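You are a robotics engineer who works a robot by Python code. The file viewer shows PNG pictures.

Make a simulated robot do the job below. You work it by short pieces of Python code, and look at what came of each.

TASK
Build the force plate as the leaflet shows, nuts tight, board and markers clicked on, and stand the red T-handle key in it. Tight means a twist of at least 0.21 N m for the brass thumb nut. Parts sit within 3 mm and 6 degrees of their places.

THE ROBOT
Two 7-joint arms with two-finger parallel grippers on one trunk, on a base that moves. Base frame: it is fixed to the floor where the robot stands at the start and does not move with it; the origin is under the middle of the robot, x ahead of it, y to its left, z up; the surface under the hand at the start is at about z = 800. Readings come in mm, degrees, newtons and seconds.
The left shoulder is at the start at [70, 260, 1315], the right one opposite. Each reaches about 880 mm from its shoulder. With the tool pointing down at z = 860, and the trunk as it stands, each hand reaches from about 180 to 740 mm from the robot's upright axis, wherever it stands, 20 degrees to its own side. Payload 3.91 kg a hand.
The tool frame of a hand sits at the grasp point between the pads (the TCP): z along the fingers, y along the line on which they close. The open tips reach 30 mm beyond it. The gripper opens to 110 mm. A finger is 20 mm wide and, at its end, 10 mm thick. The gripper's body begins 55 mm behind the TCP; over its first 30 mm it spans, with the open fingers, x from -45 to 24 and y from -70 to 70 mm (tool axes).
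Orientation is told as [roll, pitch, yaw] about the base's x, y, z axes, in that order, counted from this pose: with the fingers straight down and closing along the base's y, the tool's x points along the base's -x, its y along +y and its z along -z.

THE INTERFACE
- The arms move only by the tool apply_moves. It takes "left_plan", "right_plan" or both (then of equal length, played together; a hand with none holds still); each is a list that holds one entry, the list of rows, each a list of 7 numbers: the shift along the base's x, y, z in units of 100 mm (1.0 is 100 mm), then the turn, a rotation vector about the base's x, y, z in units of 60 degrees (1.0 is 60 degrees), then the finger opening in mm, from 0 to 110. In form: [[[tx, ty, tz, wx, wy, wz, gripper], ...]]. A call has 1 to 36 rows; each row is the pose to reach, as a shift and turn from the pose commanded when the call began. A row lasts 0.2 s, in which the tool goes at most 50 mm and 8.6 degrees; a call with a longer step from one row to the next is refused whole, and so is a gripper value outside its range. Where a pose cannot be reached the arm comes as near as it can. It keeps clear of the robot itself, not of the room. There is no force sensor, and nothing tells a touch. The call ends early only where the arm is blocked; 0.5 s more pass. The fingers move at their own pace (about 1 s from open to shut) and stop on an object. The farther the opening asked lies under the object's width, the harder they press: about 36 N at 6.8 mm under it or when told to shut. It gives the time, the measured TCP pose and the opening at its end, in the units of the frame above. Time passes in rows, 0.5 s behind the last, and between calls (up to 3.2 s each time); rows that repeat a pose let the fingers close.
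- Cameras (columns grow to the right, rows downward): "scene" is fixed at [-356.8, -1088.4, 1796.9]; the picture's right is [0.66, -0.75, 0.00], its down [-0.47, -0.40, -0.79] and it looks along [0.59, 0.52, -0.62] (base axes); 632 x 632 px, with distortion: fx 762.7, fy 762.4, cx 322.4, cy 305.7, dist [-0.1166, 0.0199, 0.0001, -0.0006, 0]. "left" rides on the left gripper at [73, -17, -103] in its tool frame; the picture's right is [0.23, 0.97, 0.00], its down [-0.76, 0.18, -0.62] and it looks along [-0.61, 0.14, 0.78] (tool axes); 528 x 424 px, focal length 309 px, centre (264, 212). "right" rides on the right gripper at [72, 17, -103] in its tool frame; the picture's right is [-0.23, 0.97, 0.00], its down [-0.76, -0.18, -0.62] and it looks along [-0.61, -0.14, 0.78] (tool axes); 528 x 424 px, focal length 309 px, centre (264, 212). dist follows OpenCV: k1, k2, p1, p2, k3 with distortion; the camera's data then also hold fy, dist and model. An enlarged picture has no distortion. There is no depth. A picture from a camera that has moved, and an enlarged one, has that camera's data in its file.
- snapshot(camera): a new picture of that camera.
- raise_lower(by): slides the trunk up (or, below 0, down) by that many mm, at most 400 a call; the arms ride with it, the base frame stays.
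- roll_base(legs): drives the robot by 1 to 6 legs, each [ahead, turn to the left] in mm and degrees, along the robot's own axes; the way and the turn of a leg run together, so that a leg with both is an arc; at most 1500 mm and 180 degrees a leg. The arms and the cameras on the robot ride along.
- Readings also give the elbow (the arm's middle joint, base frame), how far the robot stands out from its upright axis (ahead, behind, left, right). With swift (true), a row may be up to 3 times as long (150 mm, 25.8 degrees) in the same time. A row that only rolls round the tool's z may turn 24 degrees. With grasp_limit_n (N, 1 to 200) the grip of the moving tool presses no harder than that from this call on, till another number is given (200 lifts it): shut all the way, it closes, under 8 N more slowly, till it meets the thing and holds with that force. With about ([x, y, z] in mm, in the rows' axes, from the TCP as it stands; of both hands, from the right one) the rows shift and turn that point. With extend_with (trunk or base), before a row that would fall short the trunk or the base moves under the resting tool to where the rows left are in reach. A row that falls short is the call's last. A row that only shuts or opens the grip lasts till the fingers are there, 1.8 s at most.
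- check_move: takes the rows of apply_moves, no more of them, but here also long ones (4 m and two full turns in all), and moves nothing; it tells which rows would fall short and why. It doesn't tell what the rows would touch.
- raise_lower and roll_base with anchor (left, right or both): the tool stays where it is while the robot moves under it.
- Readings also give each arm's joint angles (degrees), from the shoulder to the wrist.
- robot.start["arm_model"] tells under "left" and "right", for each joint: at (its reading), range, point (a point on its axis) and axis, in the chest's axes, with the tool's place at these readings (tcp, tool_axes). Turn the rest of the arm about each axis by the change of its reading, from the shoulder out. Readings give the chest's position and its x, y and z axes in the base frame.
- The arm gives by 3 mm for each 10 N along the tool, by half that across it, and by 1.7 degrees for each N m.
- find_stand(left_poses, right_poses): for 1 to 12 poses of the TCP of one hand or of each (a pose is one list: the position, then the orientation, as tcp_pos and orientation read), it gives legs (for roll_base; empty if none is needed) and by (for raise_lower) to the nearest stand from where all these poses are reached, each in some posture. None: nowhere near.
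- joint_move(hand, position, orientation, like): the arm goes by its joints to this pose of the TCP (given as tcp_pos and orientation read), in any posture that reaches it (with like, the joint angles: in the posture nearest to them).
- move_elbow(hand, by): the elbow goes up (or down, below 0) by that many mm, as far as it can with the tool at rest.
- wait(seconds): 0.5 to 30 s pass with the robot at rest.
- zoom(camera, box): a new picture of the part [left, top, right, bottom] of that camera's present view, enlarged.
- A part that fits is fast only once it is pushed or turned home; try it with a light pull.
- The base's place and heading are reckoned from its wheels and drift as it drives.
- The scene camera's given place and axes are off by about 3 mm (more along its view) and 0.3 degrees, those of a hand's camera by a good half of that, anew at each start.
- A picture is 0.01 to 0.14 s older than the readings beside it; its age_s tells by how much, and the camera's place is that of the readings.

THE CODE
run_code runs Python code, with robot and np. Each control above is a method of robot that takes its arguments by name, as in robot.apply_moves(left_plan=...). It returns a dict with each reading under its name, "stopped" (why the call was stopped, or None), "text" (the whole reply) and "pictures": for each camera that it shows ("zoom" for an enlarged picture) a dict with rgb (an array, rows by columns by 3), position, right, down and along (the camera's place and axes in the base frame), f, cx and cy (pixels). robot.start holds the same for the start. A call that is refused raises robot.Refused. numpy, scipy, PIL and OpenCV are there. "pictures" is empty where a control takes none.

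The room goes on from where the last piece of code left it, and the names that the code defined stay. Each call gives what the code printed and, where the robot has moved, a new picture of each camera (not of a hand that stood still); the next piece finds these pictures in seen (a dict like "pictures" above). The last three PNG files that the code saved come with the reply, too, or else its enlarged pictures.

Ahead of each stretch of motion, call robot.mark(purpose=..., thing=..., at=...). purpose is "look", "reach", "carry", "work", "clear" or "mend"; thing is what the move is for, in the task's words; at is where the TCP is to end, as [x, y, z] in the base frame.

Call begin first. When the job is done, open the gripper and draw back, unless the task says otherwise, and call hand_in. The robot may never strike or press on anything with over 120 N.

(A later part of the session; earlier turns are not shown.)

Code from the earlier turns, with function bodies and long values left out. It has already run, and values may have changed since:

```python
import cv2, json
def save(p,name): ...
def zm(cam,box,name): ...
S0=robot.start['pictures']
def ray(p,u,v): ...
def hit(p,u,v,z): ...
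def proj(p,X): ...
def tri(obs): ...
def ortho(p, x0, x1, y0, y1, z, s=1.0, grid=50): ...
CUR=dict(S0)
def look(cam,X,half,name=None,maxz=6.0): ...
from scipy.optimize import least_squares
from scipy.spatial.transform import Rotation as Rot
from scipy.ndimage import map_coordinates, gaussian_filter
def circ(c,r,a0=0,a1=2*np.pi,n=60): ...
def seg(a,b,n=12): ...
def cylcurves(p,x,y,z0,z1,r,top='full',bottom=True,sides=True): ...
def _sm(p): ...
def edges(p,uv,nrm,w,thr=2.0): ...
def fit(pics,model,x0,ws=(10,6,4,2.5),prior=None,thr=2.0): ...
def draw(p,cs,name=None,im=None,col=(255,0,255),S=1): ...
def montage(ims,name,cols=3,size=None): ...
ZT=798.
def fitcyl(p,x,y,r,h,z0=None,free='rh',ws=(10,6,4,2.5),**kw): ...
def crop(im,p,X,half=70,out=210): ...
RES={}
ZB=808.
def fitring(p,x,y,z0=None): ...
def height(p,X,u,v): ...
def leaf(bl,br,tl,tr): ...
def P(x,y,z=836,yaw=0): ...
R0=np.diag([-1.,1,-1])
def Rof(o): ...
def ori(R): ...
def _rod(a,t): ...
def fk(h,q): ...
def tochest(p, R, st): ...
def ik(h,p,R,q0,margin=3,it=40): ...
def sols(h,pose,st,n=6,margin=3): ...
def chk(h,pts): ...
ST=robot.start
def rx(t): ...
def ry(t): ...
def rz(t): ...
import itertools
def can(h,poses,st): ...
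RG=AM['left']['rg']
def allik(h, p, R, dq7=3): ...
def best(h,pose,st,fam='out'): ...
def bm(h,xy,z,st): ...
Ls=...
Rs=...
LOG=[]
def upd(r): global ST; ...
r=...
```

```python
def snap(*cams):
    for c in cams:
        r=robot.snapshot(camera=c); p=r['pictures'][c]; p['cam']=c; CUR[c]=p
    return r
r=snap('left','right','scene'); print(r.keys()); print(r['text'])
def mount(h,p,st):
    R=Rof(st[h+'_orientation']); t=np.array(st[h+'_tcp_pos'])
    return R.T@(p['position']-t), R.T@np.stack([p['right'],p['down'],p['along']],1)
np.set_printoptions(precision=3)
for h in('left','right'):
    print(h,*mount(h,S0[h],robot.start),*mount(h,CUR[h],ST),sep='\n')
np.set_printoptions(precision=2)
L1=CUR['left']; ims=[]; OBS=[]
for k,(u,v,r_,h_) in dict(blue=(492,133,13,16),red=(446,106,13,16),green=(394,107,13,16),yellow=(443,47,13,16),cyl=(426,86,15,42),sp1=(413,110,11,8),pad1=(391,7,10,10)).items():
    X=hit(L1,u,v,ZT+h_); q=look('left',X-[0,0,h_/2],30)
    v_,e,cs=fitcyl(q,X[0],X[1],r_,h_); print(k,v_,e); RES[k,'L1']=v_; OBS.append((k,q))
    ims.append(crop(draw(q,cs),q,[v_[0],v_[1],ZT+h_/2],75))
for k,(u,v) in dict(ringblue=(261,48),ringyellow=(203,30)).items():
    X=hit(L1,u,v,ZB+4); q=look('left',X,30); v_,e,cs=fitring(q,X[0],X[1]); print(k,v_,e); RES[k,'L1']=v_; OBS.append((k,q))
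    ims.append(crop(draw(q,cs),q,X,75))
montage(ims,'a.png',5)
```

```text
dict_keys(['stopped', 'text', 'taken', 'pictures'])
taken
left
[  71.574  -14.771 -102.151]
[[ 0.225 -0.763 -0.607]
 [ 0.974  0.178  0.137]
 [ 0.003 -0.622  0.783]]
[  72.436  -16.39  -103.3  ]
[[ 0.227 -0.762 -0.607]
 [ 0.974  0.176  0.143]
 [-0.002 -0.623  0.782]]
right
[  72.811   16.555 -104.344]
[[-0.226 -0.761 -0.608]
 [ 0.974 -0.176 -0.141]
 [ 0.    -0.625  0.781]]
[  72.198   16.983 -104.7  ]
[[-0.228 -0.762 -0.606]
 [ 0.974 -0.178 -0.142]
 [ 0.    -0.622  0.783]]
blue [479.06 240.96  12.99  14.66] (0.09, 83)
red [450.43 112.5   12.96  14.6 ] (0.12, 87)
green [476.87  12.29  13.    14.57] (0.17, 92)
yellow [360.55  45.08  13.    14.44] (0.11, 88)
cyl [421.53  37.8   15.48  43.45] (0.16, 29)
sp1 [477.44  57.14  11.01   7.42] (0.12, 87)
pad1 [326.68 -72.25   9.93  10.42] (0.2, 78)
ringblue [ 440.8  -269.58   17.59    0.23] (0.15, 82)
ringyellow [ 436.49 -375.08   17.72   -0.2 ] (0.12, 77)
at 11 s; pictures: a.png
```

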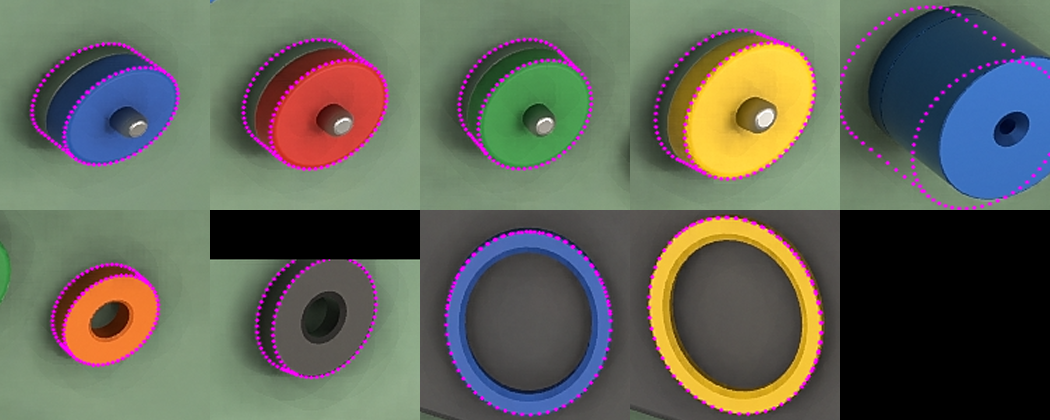

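```python
def stand():
    c=ST['chest position']; a=np.array(ST['chest axes']); return [c[0],c[1],np.degrees(np.arctan2(a[0,1],a[0,0])),c[2]]
CMD={};GRIP={'left':110.,'right':110.}
def sync(h):
    CMD[h]=(np.array(ST[h+'_tcp_pos'],float),Rof(ST[h+'_orientation']))
sync('left');sync('right')
def Rz(a): return Rot.from_euler('z',a,degrees=True).as_matrix()
def Ry(a): return Rot.from_euler('y',a,degrees=True).as_matrix()
def Rx(a): return Rot.from_euler('x',a,degrees=True).as_matrix()
def Y(a): return Rz(a)@R0
def poly(pts,blend):
    pts=[np.array(p,float) for p in pts]; out=[pts[0]]; idx=[0]
    for i in range(1,len(pts)-1):
        a,b,c=pts[i-1:i+2]; la=np.linalg.norm(b-a); lc=np.linalg.norm(c-b); bl=blend[i-1] if hasattr(blend,'__len__') else blend
        ra=min(bl,la*(0.5 if i>1 else 0.7)); rc=min(bl,lc*(0.5 if i<len(pts)-2 else 0.7))
        A=b+(a-b)*ra/max(la,1e-9); C=b+(c-b)*rc/max(lc,1e-9)
        for k,t in enumerate(np.linspace(0,1,21)):
            out.append((1-t)**2*A+2*t*(1-t)*b+t*t*C)
            if k==10: idx.append(len(out)-1)
    out.append(pts[-1]); idx.append(len(out)-1)
    out=np.array(out); s=np.r_[0,np.cumsum(np.linalg.norm(np.diff(out,axis=0),axis=1))]
    return out,s,s[idx]
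def traj(h,pts,R=None,grip=None,v=44,w=8.0,blend=40,rot=(0,1),gr=(0,1),acc=3,turn=None,start=None,nmin=1,g0=None):
    # pts: way points after the present commanded pose; rot/gr: share of the way over which the hand turns / the grip changes
    p0,Rs=start or CMD[h]; g0=GRIP[h] if g0 is None else g0; grip=g0 if grip is None else grip; R=Rs if R is None else R
    out,s,sw=poly([p0]+list(pts),blend); L=s[-1]
    if turn is None: turn=0.
    rv=Rot.from_matrix(Rz(-turn)@R@Rs.T).as_rotvec()
    u=np.linspace(0,1,801); PP=np.stack([np.interp(u*L,s,out[:,k]) for k in range(3)],1) if L>1e-6 else np.tile(p0,(801,1))
    fr=np.clip((u-rot[0])/(rot[1]-rot[0]),0,1)
    RR=Rot.from_rotvec(np.outer(fr,[0,0,np.radians(turn)]))*Rot.from_rotvec(np.outer(fr,rv))
    da=np.degrees((RR[1:]*RR[:-1].inv()).magnitude())
    c=np.r_[0,np.cumsum(np.maximum(np.maximum(np.linalg.norm(np.diff(PP,axis=0),axis=1)/v,da/w),1e-9))]; T=c[-1]
    n=max(nmin,1)
    while True:
        k=np.arange(n)+0.5; sp=np.minimum(1,np.minimum(k,n-k)/acc) if acc else np.ones(n); 
        if sp.sum()>=T: break
        n+=1
    uu=np.interp(np.cumsum(sp)/sp.sum()*T,c,u); res=[]
    for x in uu:
        f=np.clip((x-rot[0])/(rot[1]-rot[0]),0,1); g=g0+(grip-g0)*np.clip((x-gr[0])/(gr[1]-gr[0]),0,1)
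        res.append((np.array([np.interp(x,u,PP[:,k]) for k in range(3)]),Rz(turn*f)@Rot.from_rotvec(rv*f).as_matrix()@Rs,float(g)))
    return res
def torows(h,T):
    p0,Rs=CMD[h]; rows=[]; prev=np.zeros(3)
    for p,R,g in T:
        rv=Rot.from_matrix(R@Rs.T).as_rotvec(); n=np.linalg.norm(rv)
        if n>1e-6:
            alt=rv*(n-2*np.pi)/n
            if np.linalg.norm(alt-prev)<np.linalg.norm(rv-prev): rv=alt
        prev=rv; rows.append([float(a) for a in list((p-p0)/100)+list(np.degrees(rv)/60)+[g]])
    return rows
def check(**plans):
    kw={h+'_plan':[torows(h,T)] for h,T in plans.items()}; return robot.check_move(**kw)['text']
def show(h):
    p,R=CMD[h]; m=np.array(ST[h+'_tcp_pos']); dr=np.degrees(Rot.from_matrix(Rof(ST[h+'_orientation'])@R.T).as_rotvec())
    print(h,'t',ST['clock'],'tcp',m,ST[h+'_orientation'],'err',m-p,dr,'open',ST[h+'_opening'],'q',ST[h+'_joint angles'],'elbow',ST[h+'_elbow'])
def go(left=None,right=None,quiet=False,**kw):
    plans={h:list(T) for h,T in (('left',left),('right',right)) if T is not None}; n=max(len(T) for T in plans.values())
    for T in plans.values(): T+= [T[-1]]*(n-len(T))
    for a in range(0,n,36):
        r=upd(robot.apply_moves(**{h+'_plan':[torows(h,T[a:a+36])] for h,T in plans.items()},**kw))
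        for h,T in plans.items():
            e=T[a:a+36][-1]; CMD[h]=(e[0].copy(),e[1].copy()); GRIP[h]=e[2]
        if r['stopped'] or 'short' in r['text']: print(r['text']); break
    if not quiet:
        for h in plans: show(h)
    return r
def yawrange(h,pose,st=None):
    p,R=tochest(pose[:3],Rof(pose[3:]),st or stand()); Q,E,W5,m=allik(h,p,R,1); k=(Q[:,5]>-75)&(Q[:,2]<0)&(Q[:,1]<100)&(m>4)
    if not k.any(): return None
    i=np.nonzero(k)[0][m[k].argmax()]; return Q[k,6].min(),Q[k,6].max(),Q[i].round()
for n,xy in dict(yel=(360,45),blue=(479,241),green=(477,12),rB=(440,-270),rG=(360,-371),rY=(436,-375),pad1=(327,-72),pad3=(349,289)).items():
    print(n,yawrange('left',P(*xy,836,180)),yawrange('left',P(*xy,900,180)))
T=traj('left',[[420,-30,1100],[360.5,45.1,960],[360.5,45.1,880]],Y(177.5),48,turn=176.7,blend=100,rot=(0,0.9))
print(len(T),check(left=T))
```

```text
yel (np.float64(-63.0), np.float64(-38.0), array([ 43.,  56., -98., 110., -49., -39., -49.])) (np.float64(-39.0), np.float64(-32.0), array([  54.,   59., -103.,  122.,  -59.,  -38.,  -36.]))
blue (np.float64(-117.0), np.float64(-61.0), array([  57.,   60., -106.,   74.,  -43.,   -4.,  -76.])) (np.float64(-91.0), np.float64(-62.0), array([  67.,   66., -110.,   85.,  -49.,   -6.,  -72.]))
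green (np.float64(-62.0), np.float64(-29.999999999999996), array([  62.,   42., -112.,   95.,  -49.,  -24.,  -42.])) (np.float64(-41.0), np.float64(-26.0), array([  71.,   44., -116.,  106.,  -55.,  -23.,  -33.]))
rB (np.float64(-20.0), np.float64(10.0), array([  62.,    1., -118.,   87.,  -61.,  -26.,   -5.])) (np.float64(1.0), np.float64(18.0), array([  73.,   -1., -121.,   99.,  -62.,  -22.,    8.]))
rG (np.float64(-4.0), np.float64(13.0), array([  51.,  -12., -110.,   79.,  -72.,  -35.,    2.])) (np.float64(17.0), np.float64(23.0), array([  63.,  -15., -114.,   92.,  -75.,  -26.,   19.]))
rY (np.float64(-29.000000000000004), np.float64(3.0000000000000004), array([ 51., -11., -99.,  66., -72., -35., -16.])) (np.float64(0.0), np.float64(13.0), array([  64.,  -13., -108.,   80.,  -73.,  -23.,    3.]))
pad1 (np.float64(-28.0), np.float64(-10.0), array([  52.,   35., -117.,  116.,  -55.,  -48.,  -18.])) (np.float64(1.0), np.float64(3.0000000000000004), array([  65.,   30., -126.,  128.,  -61.,  -46.,    2.]))
pad3 (np.float64(-111.0), np.float64(-73.0), array([ 37.,  75., -94.,  86., -34.,  -8., -84.])) (np.float64(-96.00000000000001), np.float64(-77.0), array([ 49.,  83., -99.,  96., -41., -10., -81.]))
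27 left hand would fall short: row 10, 11, 12, 13, 14, 15, 16, 17, 18, 19, 20, 21 (row 10: joint 3, 4 at its end (1 is at the shoulder); short by 22.0 mm and 8.0 degrees; another posture of the arm reaches the last pose; with extend_with the robot looks for a place from which the rows are in reach)
at 11 s; pictures: scene
```

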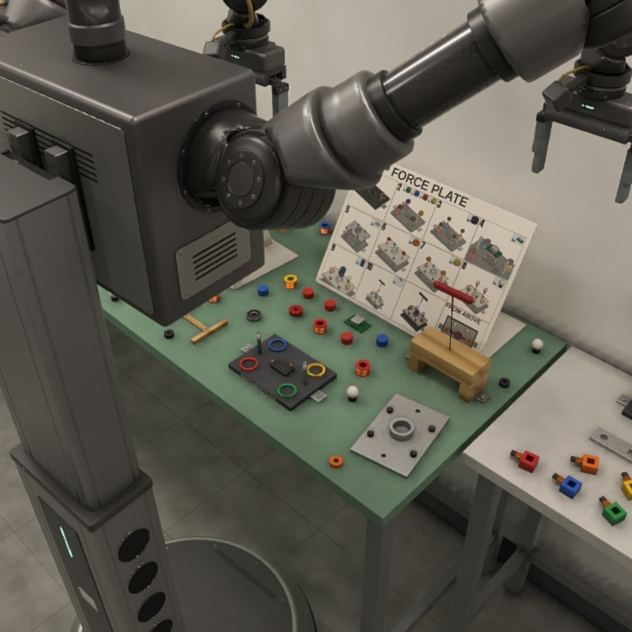

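```python
YW=177.6
T=traj('left',[[450,-200,1020],[477,12.3,935],[477,12.3,870]],Y(YW),42,turn=176.8,blend=[120,50],rot=(0,0.88),gr=(0.3,0.9))
print(len(T),check(left=T))
T2=T+traj('left',[[477,12.3,835]],start=T[-1][:2],g0=42,acc=0)
T3=traj('left',[[477,12.3,900],[360,-371,900],[360,-371,845]],start=T2[-1][:2],g0=42,acc=0,v=100)
print(check(left=T2[::2]+T3))
```

```text
27 every row is in reach
every row is in reach
at 11 s; pictures: scene
```

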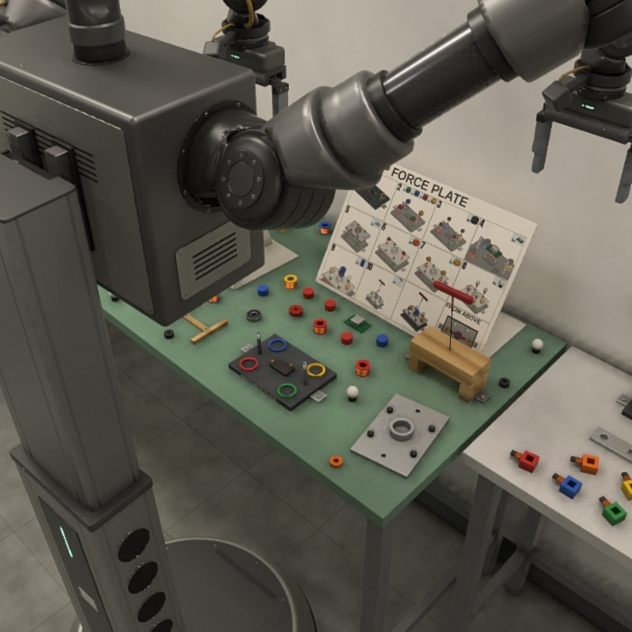

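```python
robot.mark(purpose='reach',thing='green load cell',at=[477,12,835])
r=go(left=T)
q=look('left',[477,12,815],55,'a.png')
```

```text
left t 16.8 tcp [478.2  13.6 870.4] [-0.2, 0.1, 177.8] err [1.2 1.3 0.4] [ 0.2  -0.11  0.2 ] open 41.7 q [72.1, 40.6, -124.1, 101.1, -46.7, -21.5, -36.7] elbow [428.2, 179.8, 1293.1]
at 17 s; pictures: scene, left, a.png
```

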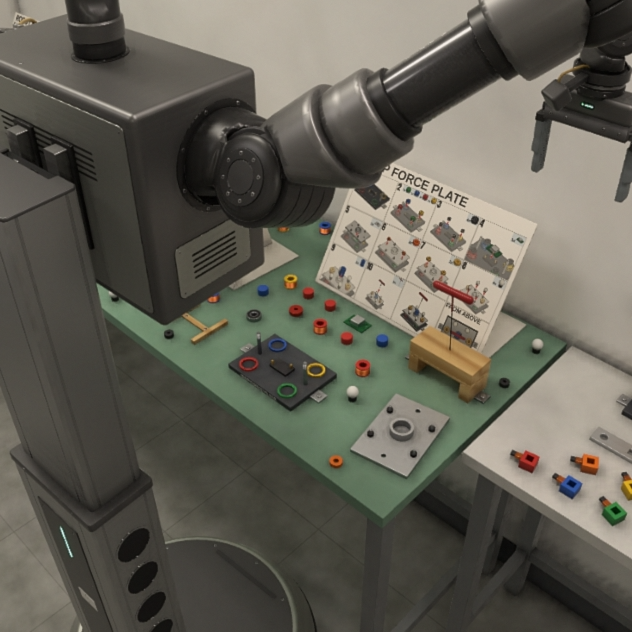

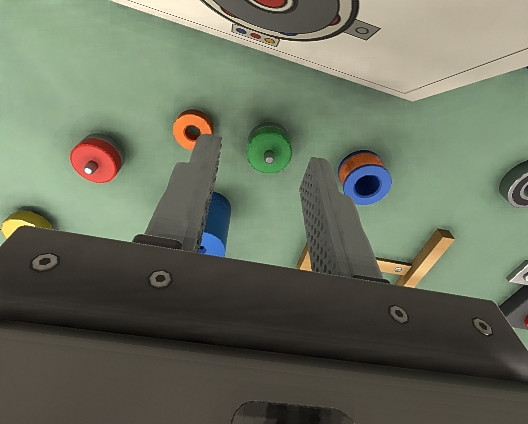

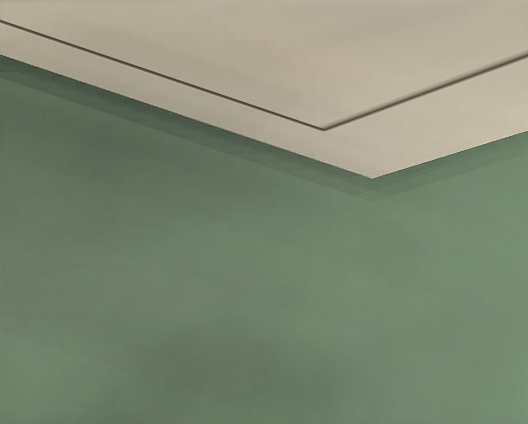

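```python
snap('left'); print(mount('left',CUR['left'],ST))
qa=zm('left',[190,110,340,230],'a.png')
qb=zm('left',[160,120,248,191],'b.png')
qc=zm('left',[280,145,368,216],'c.png')
ims=[]
for k,(x,y,r_,h_) in dict(green=(477,12.3,13,14.6),red=(450.4,112.5,13,14.6),sp1=(477.4,57.1,11,7.4)).items():
    q=look('left',[x,y,ZT+8],28); v_,e,cs=fitcyl(q,x,y,r_,h_,ws=(25,15,8,4,2.5)); print(k,v_,e); RES[k,'L2']=v_; OBS.append((k,q))
```

```text
(array([  72.05,  -15.63, -104.12]), array([[ 0.23, -0.76, -0.61],
       [ 0.97,  0.18,  0.14],
       [-0.  , -0.62,  0.78]]))
green [-1015291.14  -198001.99   158167.26 -2185511.88] (0.3, 24)
red [446.31 115.13  13.52   9.44] (0.19, 15)
sp1 [473.59  54.9    9.53   6.42] (0.21, 23)
at 17 s; pictures: a.png, b.png, c.png
```

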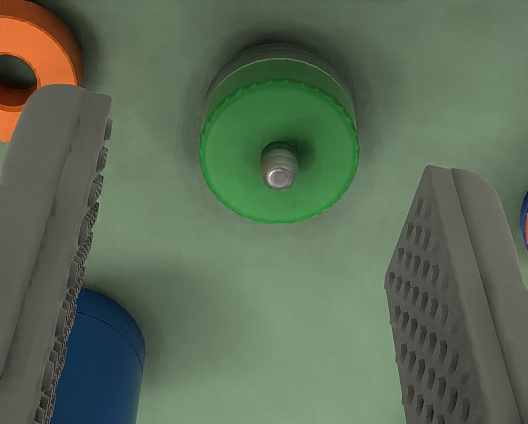

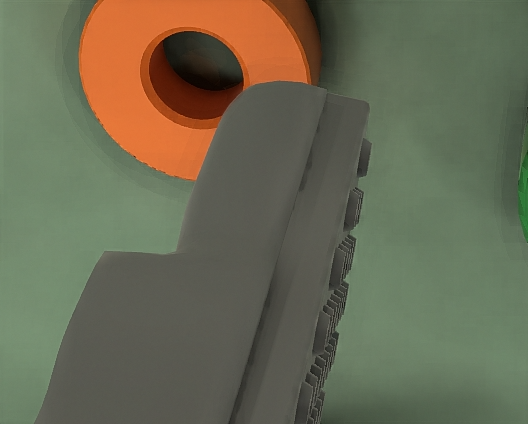

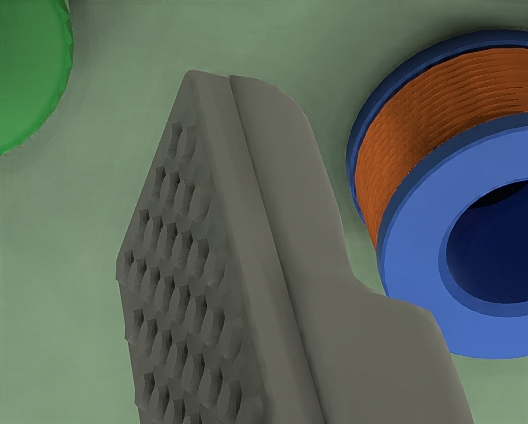

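```python
def score(p,cs):
    if '_g' not in p:
        im=gaussian_filter(p['rgb'].astype(float)**0.6*(255**0.4),(1.5,1.5,0)); gx=np.gradient(im,axis=1); gy=np.gradient(im,axis=0); p['_g']=(gx,gy)
    gx,gy=p['_g']; uvs=[proj(p,c) for c in cs]; T=np.concatenate([np.gradient(u,axis=0) for u in uvs]); uv=np.concatenate(uvs)
    N=np.stack([-T[:,1],T[:,0]],1); N/=np.linalg.norm(N,axis=1)[:,None]+1e-12
    H,W=gx.shape[:2]; q=np.round(uv).astype(int); ok=(q[:,0]>=0)&(q[:,0]<W)&(q[:,1]>=0)&(q[:,1]<H); q=q[ok];N=N[ok]
    g=np.linalg.norm(gx[q[:,1],q[:,0]]*N[:,:1]+gy[q[:,1],q[:,0]]*N[:,1:],axis=1)
    if p.get('mask') is not None: g=g*~p['mask'][q[:,1],q[:,0]]
    return np.minimum(g,5).sum()
def coarse(p,cs,rad=6,step=0.4):
    g=np.arange(-rad,rad+.01,step); b=max(((score(p,[c+[a,b_,0] for c in cs]),a,b_) for a in g for b_ in g)); return np.array(b[1:])
def findcyl(p,x,y,z0,z1,r,free='',rad=6,**kw):
    d=coarse(p,cylcurves(p,x,y,z0,z1,r,**kw),rad) if rad else np.zeros(2)
    def un(v):
        k=2;R=r;a,b=z0,z1
        if 'r' in free: R=v[k];k+=1
        if 'z' in free: a+=v[k];b+=v[k];k+=1
        if 'h' in free: a+=v[k];k+=1
        return v[0],v[1],a,b,R
    m=lambda p,v: cylcurves(p,*un(v),**kw)
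    v0=np.array([x+d[0],y+d[1]]+([r] if 'r' in free else [])+[0.]*(('z' in free)+('h' in free)))
    v,e=fit([p],m,v0,ws=(6,4,2.5,2),prior=lambda v:(v-v0)*0.05)
    return np.array(un(v)),e,m(p,v)
OBS=OBS[:-3]; ims=[]
for k,(x,y,r_,h_) in dict(green=(477,12.3,13,14.6),red=(450.4,112.5,13,14.6),sp1=(477.4,57.1,11,7.4)).items():
    q=look('left',[x,y,ZT+8],28); v_,e,cs=findcyl(q,x,y,ZT,ZT+h_,r_,'zh'); print(k,v_,e); OBS.append((k,q)); ims.append(draw(q,cs))
Rt=Rof(ST['left_orientation']); tt=np.array(ST['left_tcp_pos']); w=ST['left_opening']/2
cs=[]
for s in(-1,1):
    for a,b in (([10,s*w,30],[-10,s*w,30]),([10,s*w,30],[10,s*w,0]),([-10,s*w,30],[-10,s*w,0]),([10,s*w,30],[10,s*(w+10),30])):
        cs.append(np.linspace(a,b,21)@Rt.T+tt)
ims.append(draw(qa,cs)); montage(ims,'a.png',2)
```

```text
green [469.29   7.9  795.77 809.05  13.  ] (0.18, 67)
red [445.68 106.8  797.63 811.69  13.  ] (0.18, 40)
sp1 [469.76  52.66 794.39 801.1   11.  ] (0.08, 45)
at 17 s; pictures: a.png
```

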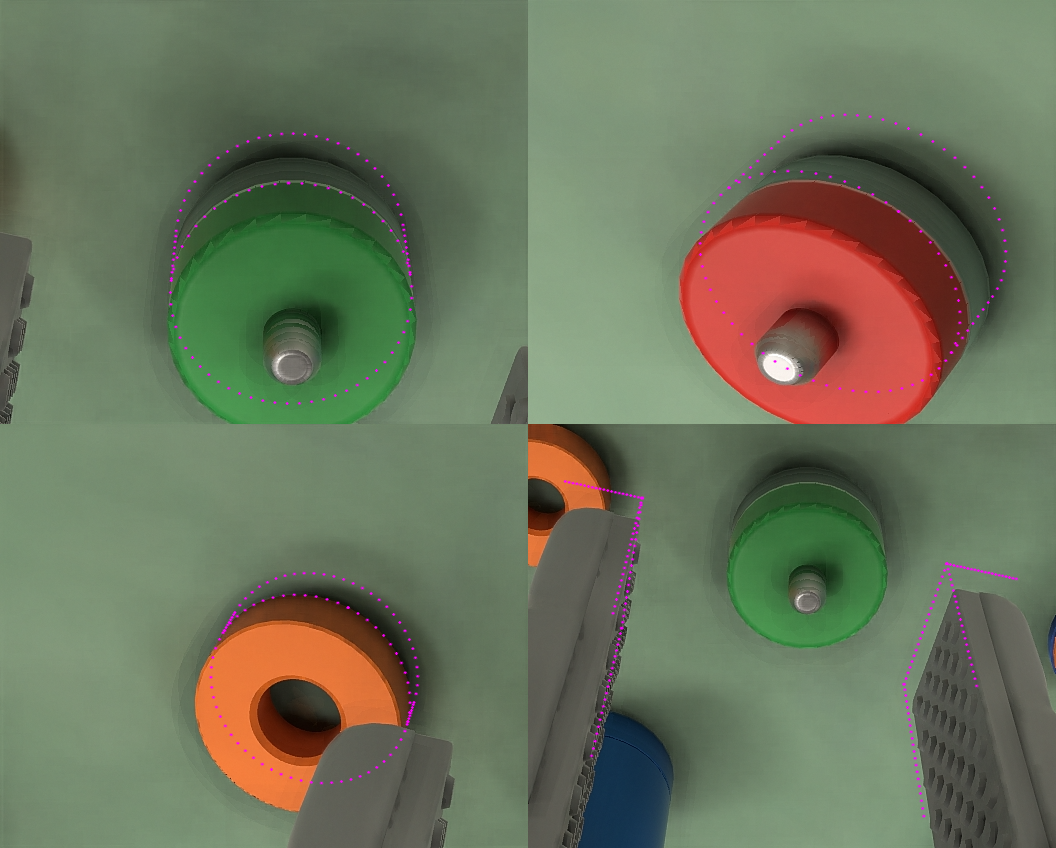

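```python
ims=[]; O2={}
for k,(x,y,r_,h_) in dict(green=(467,10,13,14.6),red=(440,110,13,14.6),sp1=(467.4,55,11,7.4)).items():
    q=look('left',[x,y,ZT+8],26); v_,e,cs=findcyl(q,x,y,ZT,ZT+h_,r_,'zh',rad=4); print(k,v_,e); O2[k]=(q,v_); ims.append(draw(q,cs))
def big(p,u,v,half=20,S=8):
    M=np.array([[S,0,-(u-half)*S],[0,S,-(v-half)*S]],float); im=cv2.warpAffine(p['rgb'],M,(2*half*S,2*half*S),flags=cv2.INTER_CUBIC)
    for t in range(-half,half,5):
        cv2.line(im,((t+half)*S,0),((t+half)*S,6),(255,255,0),1); cv2.line(im,(0,(t+half)*S),(6,(t+half)*S),(255,255,0),1)
    cv2.drawMarker(im,(half*S,half*S),(255,0,255),cv2.MARKER_CROSS,8,1); return im
montage(ims,'a.png',2)
montage([big(L1,144,121),big(L1,146,146),big(L1,377,172),big(L1,362,198),big(qb,368,102),big(qc,188,70),big(qc,118,272)],'b.png',4)
```

```text
green [469.32   7.89 802.5  816.3   13.  ] (0.28, 88)
red [442.56 107.53 801.37 815.77  13.  ] (0.24, 81)
sp1 [468.15  53.22 797.   805.64  11.  ] (0.2, 56)
at 17 s; pictures: a.png, b.png
```

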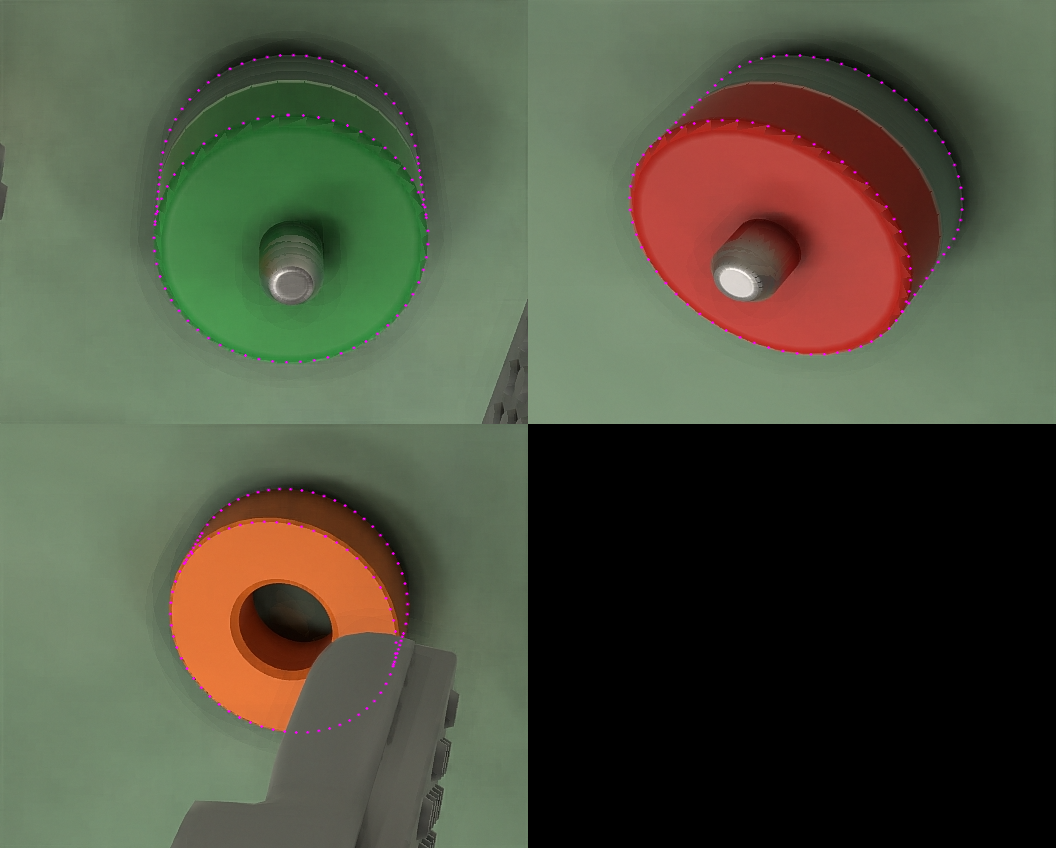

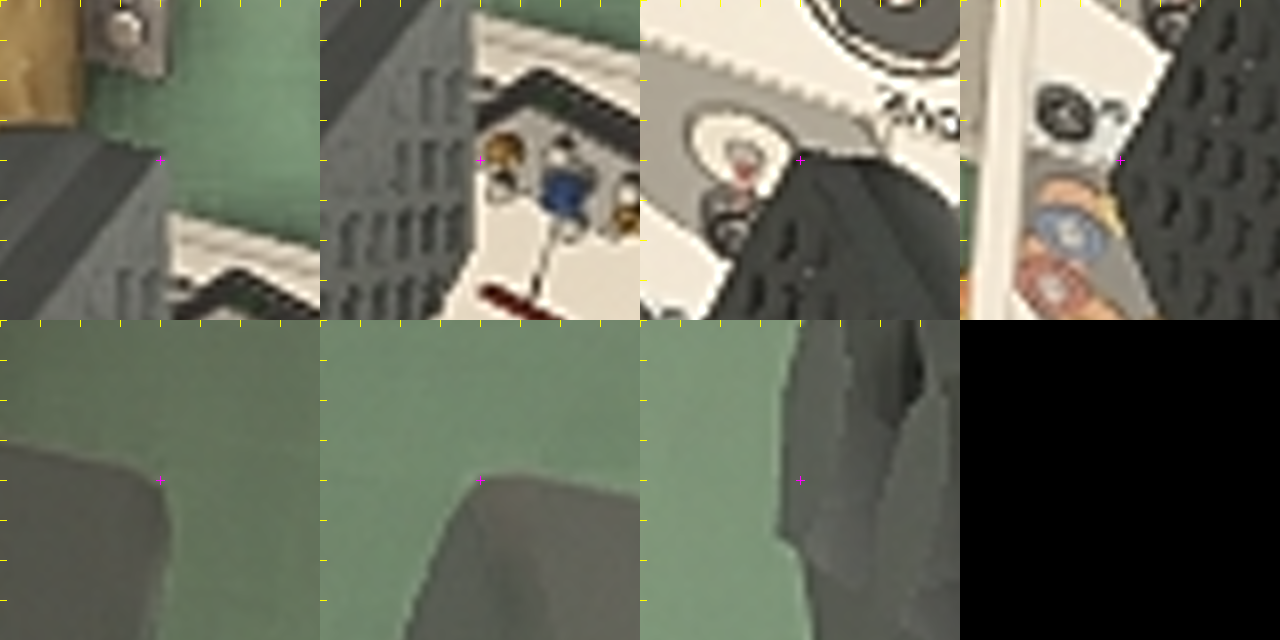

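```python
def nomM(h):
    s=-1 if h=='left' else 1
    A=np.array([[-s*0.2272,-0.7615,-0.607],[0.9738,-s*0.1775,-s*0.1412],[0,-0.6232,0.782]]); U,_,V=np.linalg.svd(A)
    return np.array([72.3,s*16.5,-103.4]),U@V
def xy(p,u,v): return np.array([(u-p['cx'])/p['f'],(v-p['cy'])/p['f']])
def camxyz(p,X): return np.stack([p['right'],p['down'],p['along']])@(np.array(X)-p['position'])
def campose(p): 
    U,_,V=np.linalg.svd(np.stack([p['right'],p['down'],p['along']],1)); return np.array(p['position'],float),U@V
def toolfrom(p,h,st):
    # average of the two noisy statements of the tool's pose
    c,C=campose(p); m,M=nomM(h); R1=C@M.T; t1=c-R1@m; R2=Rof(st[h+'_orientation']); t2=np.array(st[h+'_tcp_pos'])
    return (t1+t2)/2, Rot.from_matrix([R1,R2]).mean().as_matrix()
FO=[(xy(L1,144.7,121.0),1,-1,110,0.6/309),(xy(L1,145,158.5),-1,-1,110,1.5/309),(xy(L1,376.2,170.8),1,1,110,0.6/309),(xy(L1,360.7,201),-1,1,110,1/309),
    (xy(qb,370,101),1,-1,41.8,2/1852),(xy(qc,187.5,68.5),1,1,41.8,2/1852),(xy(qc,115,273),-1,1,41.8,3/1852)]
V=[toolfrom(L1,'left',LOG[1]),toolfrom(CUR['left'],'left',ST)]
PO=[]
for j,k in enumerate(('green','red')):
    v=RES[k,'L1']; c=camxyz(L1,[v[0],v[1],ZT+v[3]]); PO.append((0,j,c*13/v[2]))
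    v=O2[k][1]; PO.append((1,j,camxyz(CUR['left'],[v[0],v[1],v[3]])))
m0,M0=nomM('left')
def res(x):
    m=m0+x[:3]; M=Rot.from_rotvec(np.radians(x[3:6])).as_matrix()@M0; r=list(x[:3]/1.8)+list(x[3:6]/0.18)
    hw,tz,off=x[6:9]; r+=[(hw-10)/0.4,(tz-30)/0.5,(off-0.5)/0.5]
    for n,sx,sy,w,sg in FO:
        c=M.T@(np.array([sx*hw,sy*(w/2+off),tz])-m); r+=list((c[:2]/c[2]-n)/sg)
    for i in range(2): r+=list(x[9+6*i:12+6*i]/0.5)+list(x[12+6*i:15+6*i]/0.1)
    for i,j,c0 in PO:
        t=V[i][0]+x[9+6*i:12+6*i]; R=Rot.from_rotvec(np.radians(x[12+6*i:15+6*i])).as_matrix()@V[i][1]
        X=np.r_[x[21+2*j:23+2*j],x[25]]; c=M.T@(R.T@(X-t)-m)
        r+=list((c[:2]/c[2]-c0[:2]/c0[2])/(0.15/c[2]))+[(c[2]/c0[2]-1)/0.005]
    return np.array(r)
x0=np.zeros(26); x0[6:9]=10,30,.5; x0[21:]=473,10,446,110,815
s=least_squares(res,x0); print(s.x[:9],s.x[9:21],s.x[21:],s.cost); print(res(s.x)); print(np.sqrt(np.diag(np.linalg.inv(s.jac.T@s.jac))))
print(V[1][0],CMD['left'][0])
```

```text
[ 1.64 -0.03  0.82  0.07  0.17 -0.09 10.01 29.94  0.73] [-0.1  -0.22  0.15 -0.04  0.03  0.03  0.1   0.22 -0.15  0.   -0.01 -0.02] [471.65   8.59 445.11 108.03 814.46] 8.352422504038701
[ 0.91 -0.01  0.45  0.41  0.96 -0.48  0.01 -0.12  0.47  0.96 -0.44  0.29  0.84  1.03 -0.35 -0.72  1.23 -0.56  0.71  0.12 -0.04 -0.42 -1.2  -0.21 -0.44  0.3
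 -0.36  0.32  0.26  0.21  0.44 -0.3   0.02 -0.07 -0.17 -0.2   0.03 -1.32 -0.19  0.03  0.29  0.09 -0.05 -1.87  0.08 -0.15 -0.36]
[0.54 0.3  0.74 0.09 0.13 0.12 0.14 0.48 0.17 0.49 0.48 0.49 0.09 0.09 0.09 0.49 0.48 0.49 0.1  0.1  0.09 0.61 0.49 0.68 0.57 1.01]
[478.02  13.16 870.78] [477.   12.3 870. ]
at 17 s; pictures: none, as the robot has not moved
```

```python
MT={'left':(m0+s.x[:3],Rot.from_rotvec(np.radians(s.x[3:6])).as_matrix()@M0),'right':nomM('right')}
TP={}
def recal(p,h):
    t,R=TP[h]; m,M=MT[h]; C=R@M; p['position']=t+R@m; p['right'],p['down'],p['along']=C.T; return p
def snap(*cams):
    for c in cams:
        p=robot.snapshot(camera=c)['pictures'][c]; p['cam']=c; CUR[c]=p
        if c!='scene':
            t,R=toolfrom(p,c,ST); R=Rot.from_matrix([R,CMD[c][1]]).mean().as_matrix() if np.degrees(Rot.from_matrix(R@CMD[c][1].T).magnitude())<0.4 else R
            TP[c]=(t,R); recal(p,c)
_look=look
def look(cam,X,half,name=None,maxz=6.0):
    z=_look(cam,X,half,name,maxz)
    if cam!='scene': recal(z,cam); z['tp']=TP[cam]
    return z
def fingermask(p,h,w=None,pad=1.0):
    t,R=TP[h]; w=(ST[h+'_opening'] if w is None else w)/2; M=np.zeros(p['rgb'].shape[:2],np.uint8)
    for s_ in(-1,1):
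        for (y1,z0,z1) in ((10.5,0,30),(16,-50,3)):
            B=np.array([[x,s_*y,z] for x in(-10-pad,10+pad) for y in(w-0.2,w+y1+pad) for z in(z0,z1+pad*.5)])
            cv2.fillConvexPoly(M,cv2.convexHull(np.round(proj(p,B@R.T+t)).astype(np.int32)),1)
    p['mask']=M>0; return p
def tocmd(h,X): return CMD[h][0]+np.array(X,float)-TP[h][0]
def hold(T,n=1,g=None): e=T[-1]; return T+[(e[0],e[1],e[2] if g is None else float(g))]*n
ZT=799.2
snap('left')
q=look('left',[471.6,8.6,808],26); v,e,cs=findcyl(q,471.6,8.6,ZT+1,ZT+15.3,13,'',rad=2); print(v,e,TP['left'][0])
G=tocmd('left',[v[0],v[1],ZT+37])
T=traj('left',[G+[0,0,24],G],grip=38,v=14,blend=10,acc=2,gr=(0,0.5)); T=hold(T,1,20)
r=go(left=T); snap('left')
q=look('left',TP['left'][0]-[0,0,28],34,'a.png')
```

```text
[471.34   8.21 800.2  814.5   13.  ] (0.34, 74) [478.02  13.16 870.78]
left t 19.3 tcp [468.3   7.1 835.4] [-0.2, 0.0, 177.8] err [-2.01 -0.24 -0.02] [ 0.2  -0.01  0.2 ] open 24.9 q [67.3, 38.5, -124.2, 96.5, -43.0, -22.6, -39.0] elbow [426.9, 173.3, 1265.6]
at 19 s; pictures: scene, left, a.png
```

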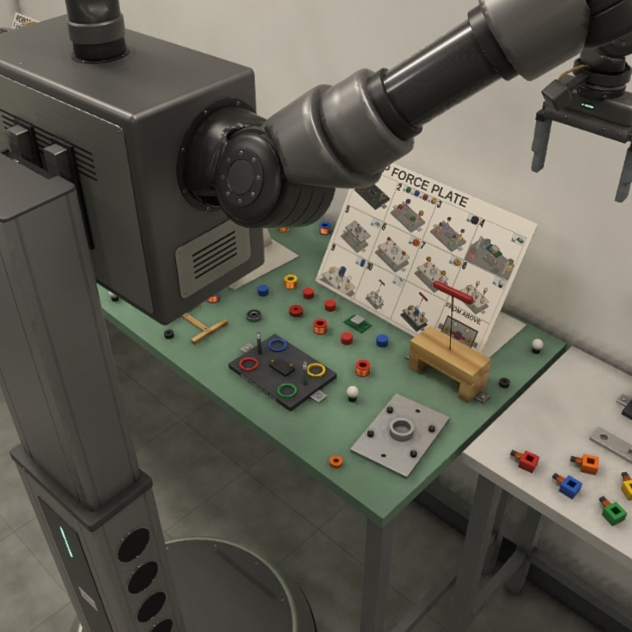

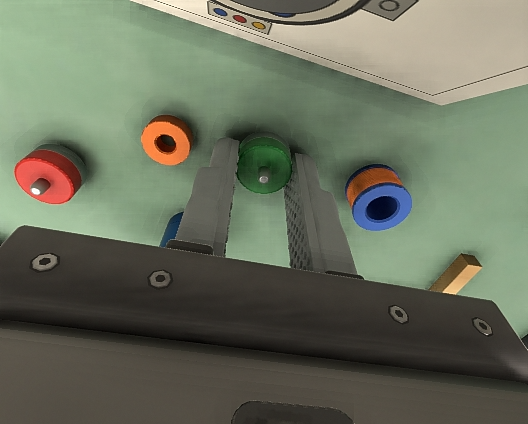

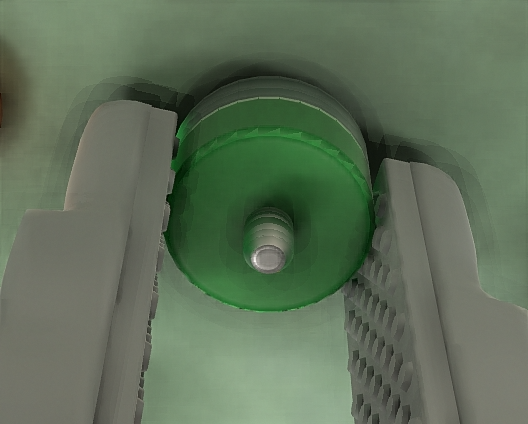

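```python
def inhand(h,z0,z1,r,x=0,free='',half=26,rad=3,name=None,**kw):
    # z0,z1: bottom/top below the TCP (negative numbers), tool upright
    t,R=TP[h]; c=t+R@np.array([x,0,-(z0+z1)/2]); q=fingermask(look(h,c,half),h)
    v,e,cs=findcyl(q,c[0],c[1],t[2]+z0,t[2]+z1,r,free,rad=rad,**kw)
    if name: draw(q,cs,name)
    return R.T@(np.array([v[0],v[1],v[2]])-t),v,e,draw(q,cs)
print(TP['left'][0])
a=inhand('left',-36,-21.7,13,free='z'); print(a[:3])
b=inhand('left',-36,-21.7,13,free=''); print(b[:3])
q=look('left',[445,108,808],26); v,e,cs=findcyl(q,445,108,ZT+1,ZT+15.3,13,'z',rad=4); print(v,e)
q2=look('left',[471.5,53.5,803],26); v,e,cs2=findcyl(q2,471.5,53.5,ZT+.3,ZT+7.7,11,'z',rad=4); print(v,e)
montage([a[3],b[3],draw(q,cs),draw(q2,cs2)],'a.png',2)
```

```text
[468.73   7.71 835.39]
(array([ 2.55,  0.15, 35.01]), array([471.29,   7.53, 800.39, 814.69,  13.  ]), (0.18, 48))
(array([ 2.08,  0.38, 36.  ]), array([470.81,   7.32, 799.39, 813.69,  13.  ]), (0.35, 41))
[445.11 108.47 800.31 814.61  13.  ] (0.24, 85)
[472.18  53.69 799.88 807.28  11.  ] (0.14, 87)
at 19 s; pictures: a.png
```

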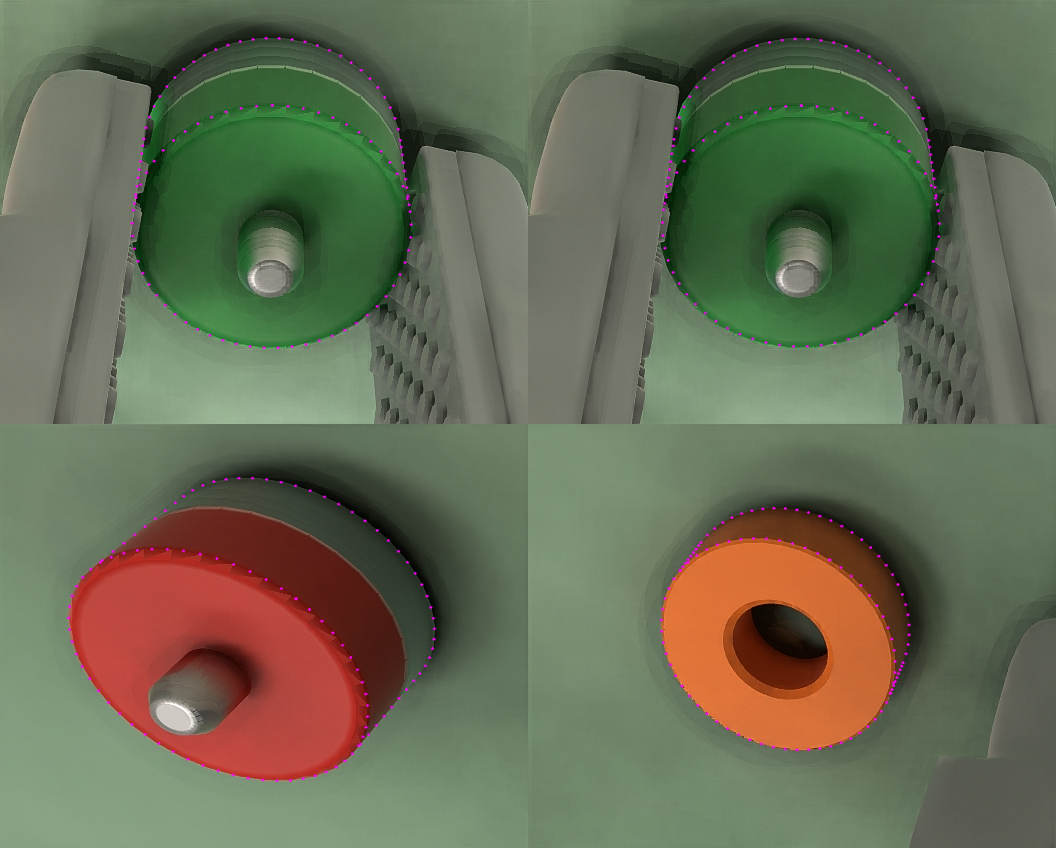

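```python
ZT=799.4; ZB=ZT+10
keep=TP['left']; TP['left']=(V[0][0]+s.x[9:12],Rot.from_rotvec(np.radians(s.x[12:15])).as_matrix()@V[0][1])
W={}
for k,q in OBS:
    if k in('ringblue','ringyellow','blue','yellow','pad1','red','green','sp1') and np.linalg.norm(q['position']-L1['position'])<10:
        v=RES[k,'L1']; z=(ZB+v[3]) if 'ring' in k else 798+v[3]; z=808+v[3] if 'ring' in k else z
        uv=proj(q,[v[0],v[1],z])[0]; q2=recal({a:b for a,b in q.items()},'left'); W[k]=hit(q2,*uv,(ZB+4.4 if 'ring' in k else z+1.4))
TP['left']=keep; print(W)
BC=(W['ringblue']+W['ringyellow'])[:2]/2-Rz(-2.4)[:2,0]*38.3; BY=-2.4
def B(x,y,z=0): return np.r_[BC,ZB]+Rz(BY)@[x,y,z]
RING=dict(blue=(38.3,52.4),red=(-38.3,52.4),green=(-38.3,-52.4),yellow=(38.3,-52.4))
print(BC,B(*RING['green']))
off=a[0]+[0,0,1]
H=B(*RING['green'],4.5+10)-Y(YW)@off; p0=CMD['left'][0]
T=traj('left',[[p0[0],p0[1],918],[H[0],H[1],918],H],blend=45)
print(len(T),check(left=T))
robot.mark(purpose='carry',thing='green load cell',at=[float(x) for x in H-[0,0,14.5]])
r=go(left=T); snap('left')
q=look('left',B(*RING['green'],6),36,'a.png')
```

```text
{'blue': array([473.3 , 235.71, 814.06]), 'red': array([445.21, 108.33, 814.  ]), 'green': array([471.76,   8.86, 813.97]), 'yellow': array([356.03,  41.38, 813.84]), 'sp1': array([472.18,  53.4 , 806.82]), 'pad1': array([322.56, -75.28, 809.82]), 'ringblue': array([ 435.87, -271.68,  813.8 ]), 'ringyellow': array([ 431.81, -376.05,  813.8 ])}
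[ 395.57 -322.26] [ 355.11 -373.01  809.4 ]
15 every row is in reach
left t 22.8 tcp [ 350.4 -374.4  859.2] [-0.2, 0.1, 177.8] err [-2.17 -1.64 -0.71] [ 0.2  -0.11  0.2 ] open 24.9 q [60.2, -17.0, -119.9, 86.3, -68.1, -27.1, 12.6] elbow [447.8, -180.4, 1211.9]
at 23 s; pictures: scene, left, a.png
```

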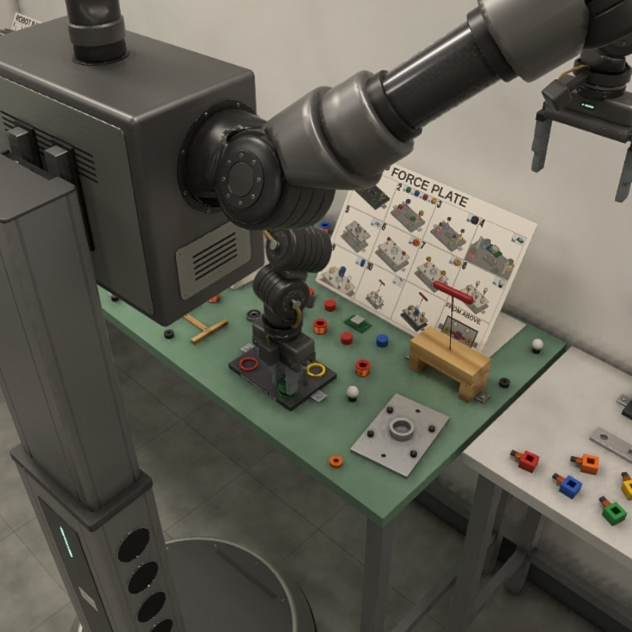

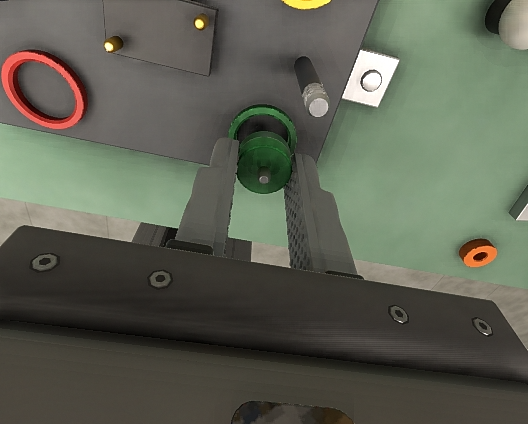

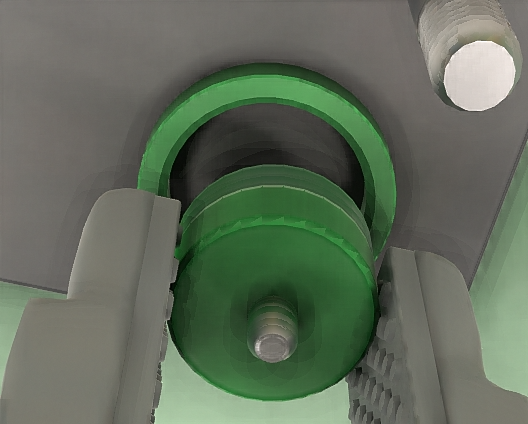

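```python
def addmask(p,X,grow=3):
    M=(p['mask'] if p.get('mask') is not None else np.zeros(p['rgb'].shape[:2],bool)).astype(np.uint8); M2=M*0
    cv2.fillConvexPoly(M2,cv2.convexHull(np.round(proj(p,X)).astype(np.int32)),1); M2=cv2.dilate(M2,np.ones((2*grow+1,)*2,np.uint8)); p['mask']=(M|M2)>0; return p
def cylpts(x,y,z0,z1,r): return np.r_[circ([x,y,z0],r),circ([x,y,z1],r)]
def vis(p,cs):
    if p.get('mask') is None: return cs
    H,W_=p['mask'].shape; out=[]
    for c in cs:
        u=np.clip(np.round(proj(p,c)).astype(int),0,[W_-1,H-1]); k=~p['mask'][u[:,1],u[:,0]]
        if k.any(): out.append(c[k])
    return out
def findm(p,f,X,free='',rad=4,extra=()):
    # f(p,X,*extra) -> curves ; X=[x,y,z]
    X=np.array(X,float); d=coarse(p,f(p,X,*extra),rad) if rad else np.zeros(2)
    v0=np.r_[X[:2]+d,([X[2]] if 'z' in free else []),(extra if 'e' in free else [])]
    def un(v): return (np.r_[v[:2],v[2] if 'z' in free else X[2]],)+(tuple(v[len(v)-len(extra):]) if 'e' in free else tuple(extra))
    m=lambda p,v:f(p,*un(v)); v,e=fit([p],m,v0,ws=(5,3.5,2.5,2),prior=lambda v:(v-v0)*0.05)
    return (np.r_[un(v)[0],un(v)[1:]] if 'e' in free else un(v)[0]),e,draw(p,vis(p,m(p,v)))
def ringm(p,X,h=4.5,ri=13.6,zi=3.2):
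    ph=np.arctan2(p['position'][1]-X[1],p['position'][0]-X[0])
    return cylcurves(p,X[0],X[1],X[2],X[2]+h,17.6,sides=False)+[circ(X+[0,0,zi],ri,ph-1.4,ph+1.4,30),circ(X,ri,ph+1.8,ph+2*np.pi-1.8,30)]
def cellm(p,X): return cylcurves(p,X[0],X[1],X[2]+1,X[2]+15.3,13)
def studm(p,X,r=3): return [circ(X,r)]
q=look('left',B(*RING['red']),28); v,e,i1=findm(q,ringm,B(*RING['red']),'ze',extra=(4.5,13.6,3.2)); print(v,e)
v,e,i1=findm(q,ringm,B(*RING['red']),'z'); print(v,e)
t,R=TP['left']; c=t+R@off
q=fingermask(look('left',c+[0,0,4],28),'left'); c,e,i2=findm(q,cellm,c,'',rad=1.2); print('cell',c,e,R.T@(c-t))
addmask(q,cylpts(c[0],c[1],c[2],c[2]+16,13)); g,e,i3=findm(q,ringm,B(*RING['green']),''); print('ring',g,e,g-c)
q=look('left',B(0,-62.5,40),28); st_,e,i4=findm(q,studm,B(0,-62.5,53.3),'e',extra=(3,)); print('stud',st_,e,B(0,-62.5,53.3))
montage([i1,i2,i3,i4],'a.png',2); print(t,CMD['left'][0])
```

```text
[ 360.34 -268.25  809.61    4.53   13.42    2.74] (0.23, 118)
[ 360.31 -268.2   809.55] (0.26, 90)
cell [ 353.06 -374.64  823.06] (0.23, 50) [ 2.5   0.11 36.01]
ring [ 355.73 -373.22  809.4 ] (0.37, 43) [  2.67   1.42 -13.66]
stud [ 393.58 -384.86  862.7     3.04] (0.12, 56) [ 392.96 -384.71  862.7 ]
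[ 350.53 -374.49  859.06] [ 352.57 -372.76  859.91]
at 23 s; pictures: a.png
```

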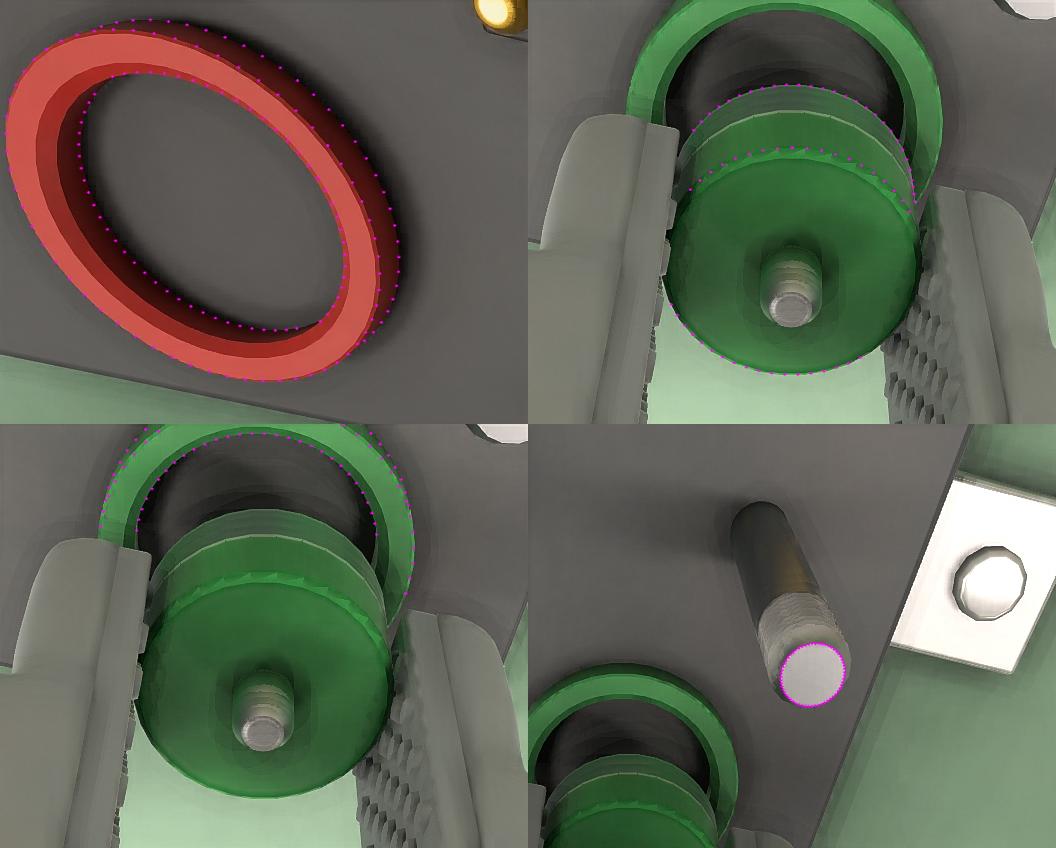

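```python
RINGI=(4.5,13.42,2.75)
def ringm(p,X,h=4.5,ri=13.42,zi=2.75):
    ph=np.arctan2(p['position'][1]-X[1],p['position'][0]-X[0])
    return cylcurves(p,X[0],X[1],X[2],X[2]+h,17.6,sides=False)+[circ(X+[0,0,zi],ri,ph-1.4,ph+1.4,30),circ(X,ri,ph+1.8,ph+2*np.pi-1.8,30)]
ZB=809.5
def meas_cell(col,off):
    t,R=TP['left']; c=t+R@off
    q=fingermask(look('left',c+[0,0,0],34),'left'); c,e,i2=findm(q,cellm,c,'',rad=1.2); print('cell',c,e,R.T@(c-t))
    addmask(q,cylpts(c[0],c[1],c[2],c[2]+16,13)); g,e,i3=findm(q,ringm,B(*RING[col]),'',rad=3); print('ring',g,e,'ring-cell',g-c,'true-cmd',t-CMD['left'][0])
    montage([i2,i3],'a.png',2); return c,g
d=g-c
T=traj('left',[CMD['left'][0]+[d[0],d[1],d[2]+6]],v=4,acc=1)
print(len(T)); r=go(left=T); snap('left'); c,g=meas_cell('green',off)
```

```text
4
left t 23.8 tcp [ 355.  -370.4  853.2] [-0.3, 0.0, 177.8] err [-0.24  0.94  0.95] [ 0.3  -0.01  0.2 ] open 24.9 q [59.8, -16.4, -120.3, 85.2, -66.9, -27.0, 10.9] elbow [450.2, -175.9, 1209.2]
cell [ 358.3  -371.47  816.51] (0.18, 54) [ 2.55  0.11 36.01]
ring [ 356.73 -372.35  809.5 ] (0.17, 57) ring-cell [-1.57 -0.89 -7.01] true-cmd [0.51 0.01 0.26]
at 24 s; pictures: scene, left, a.png
```

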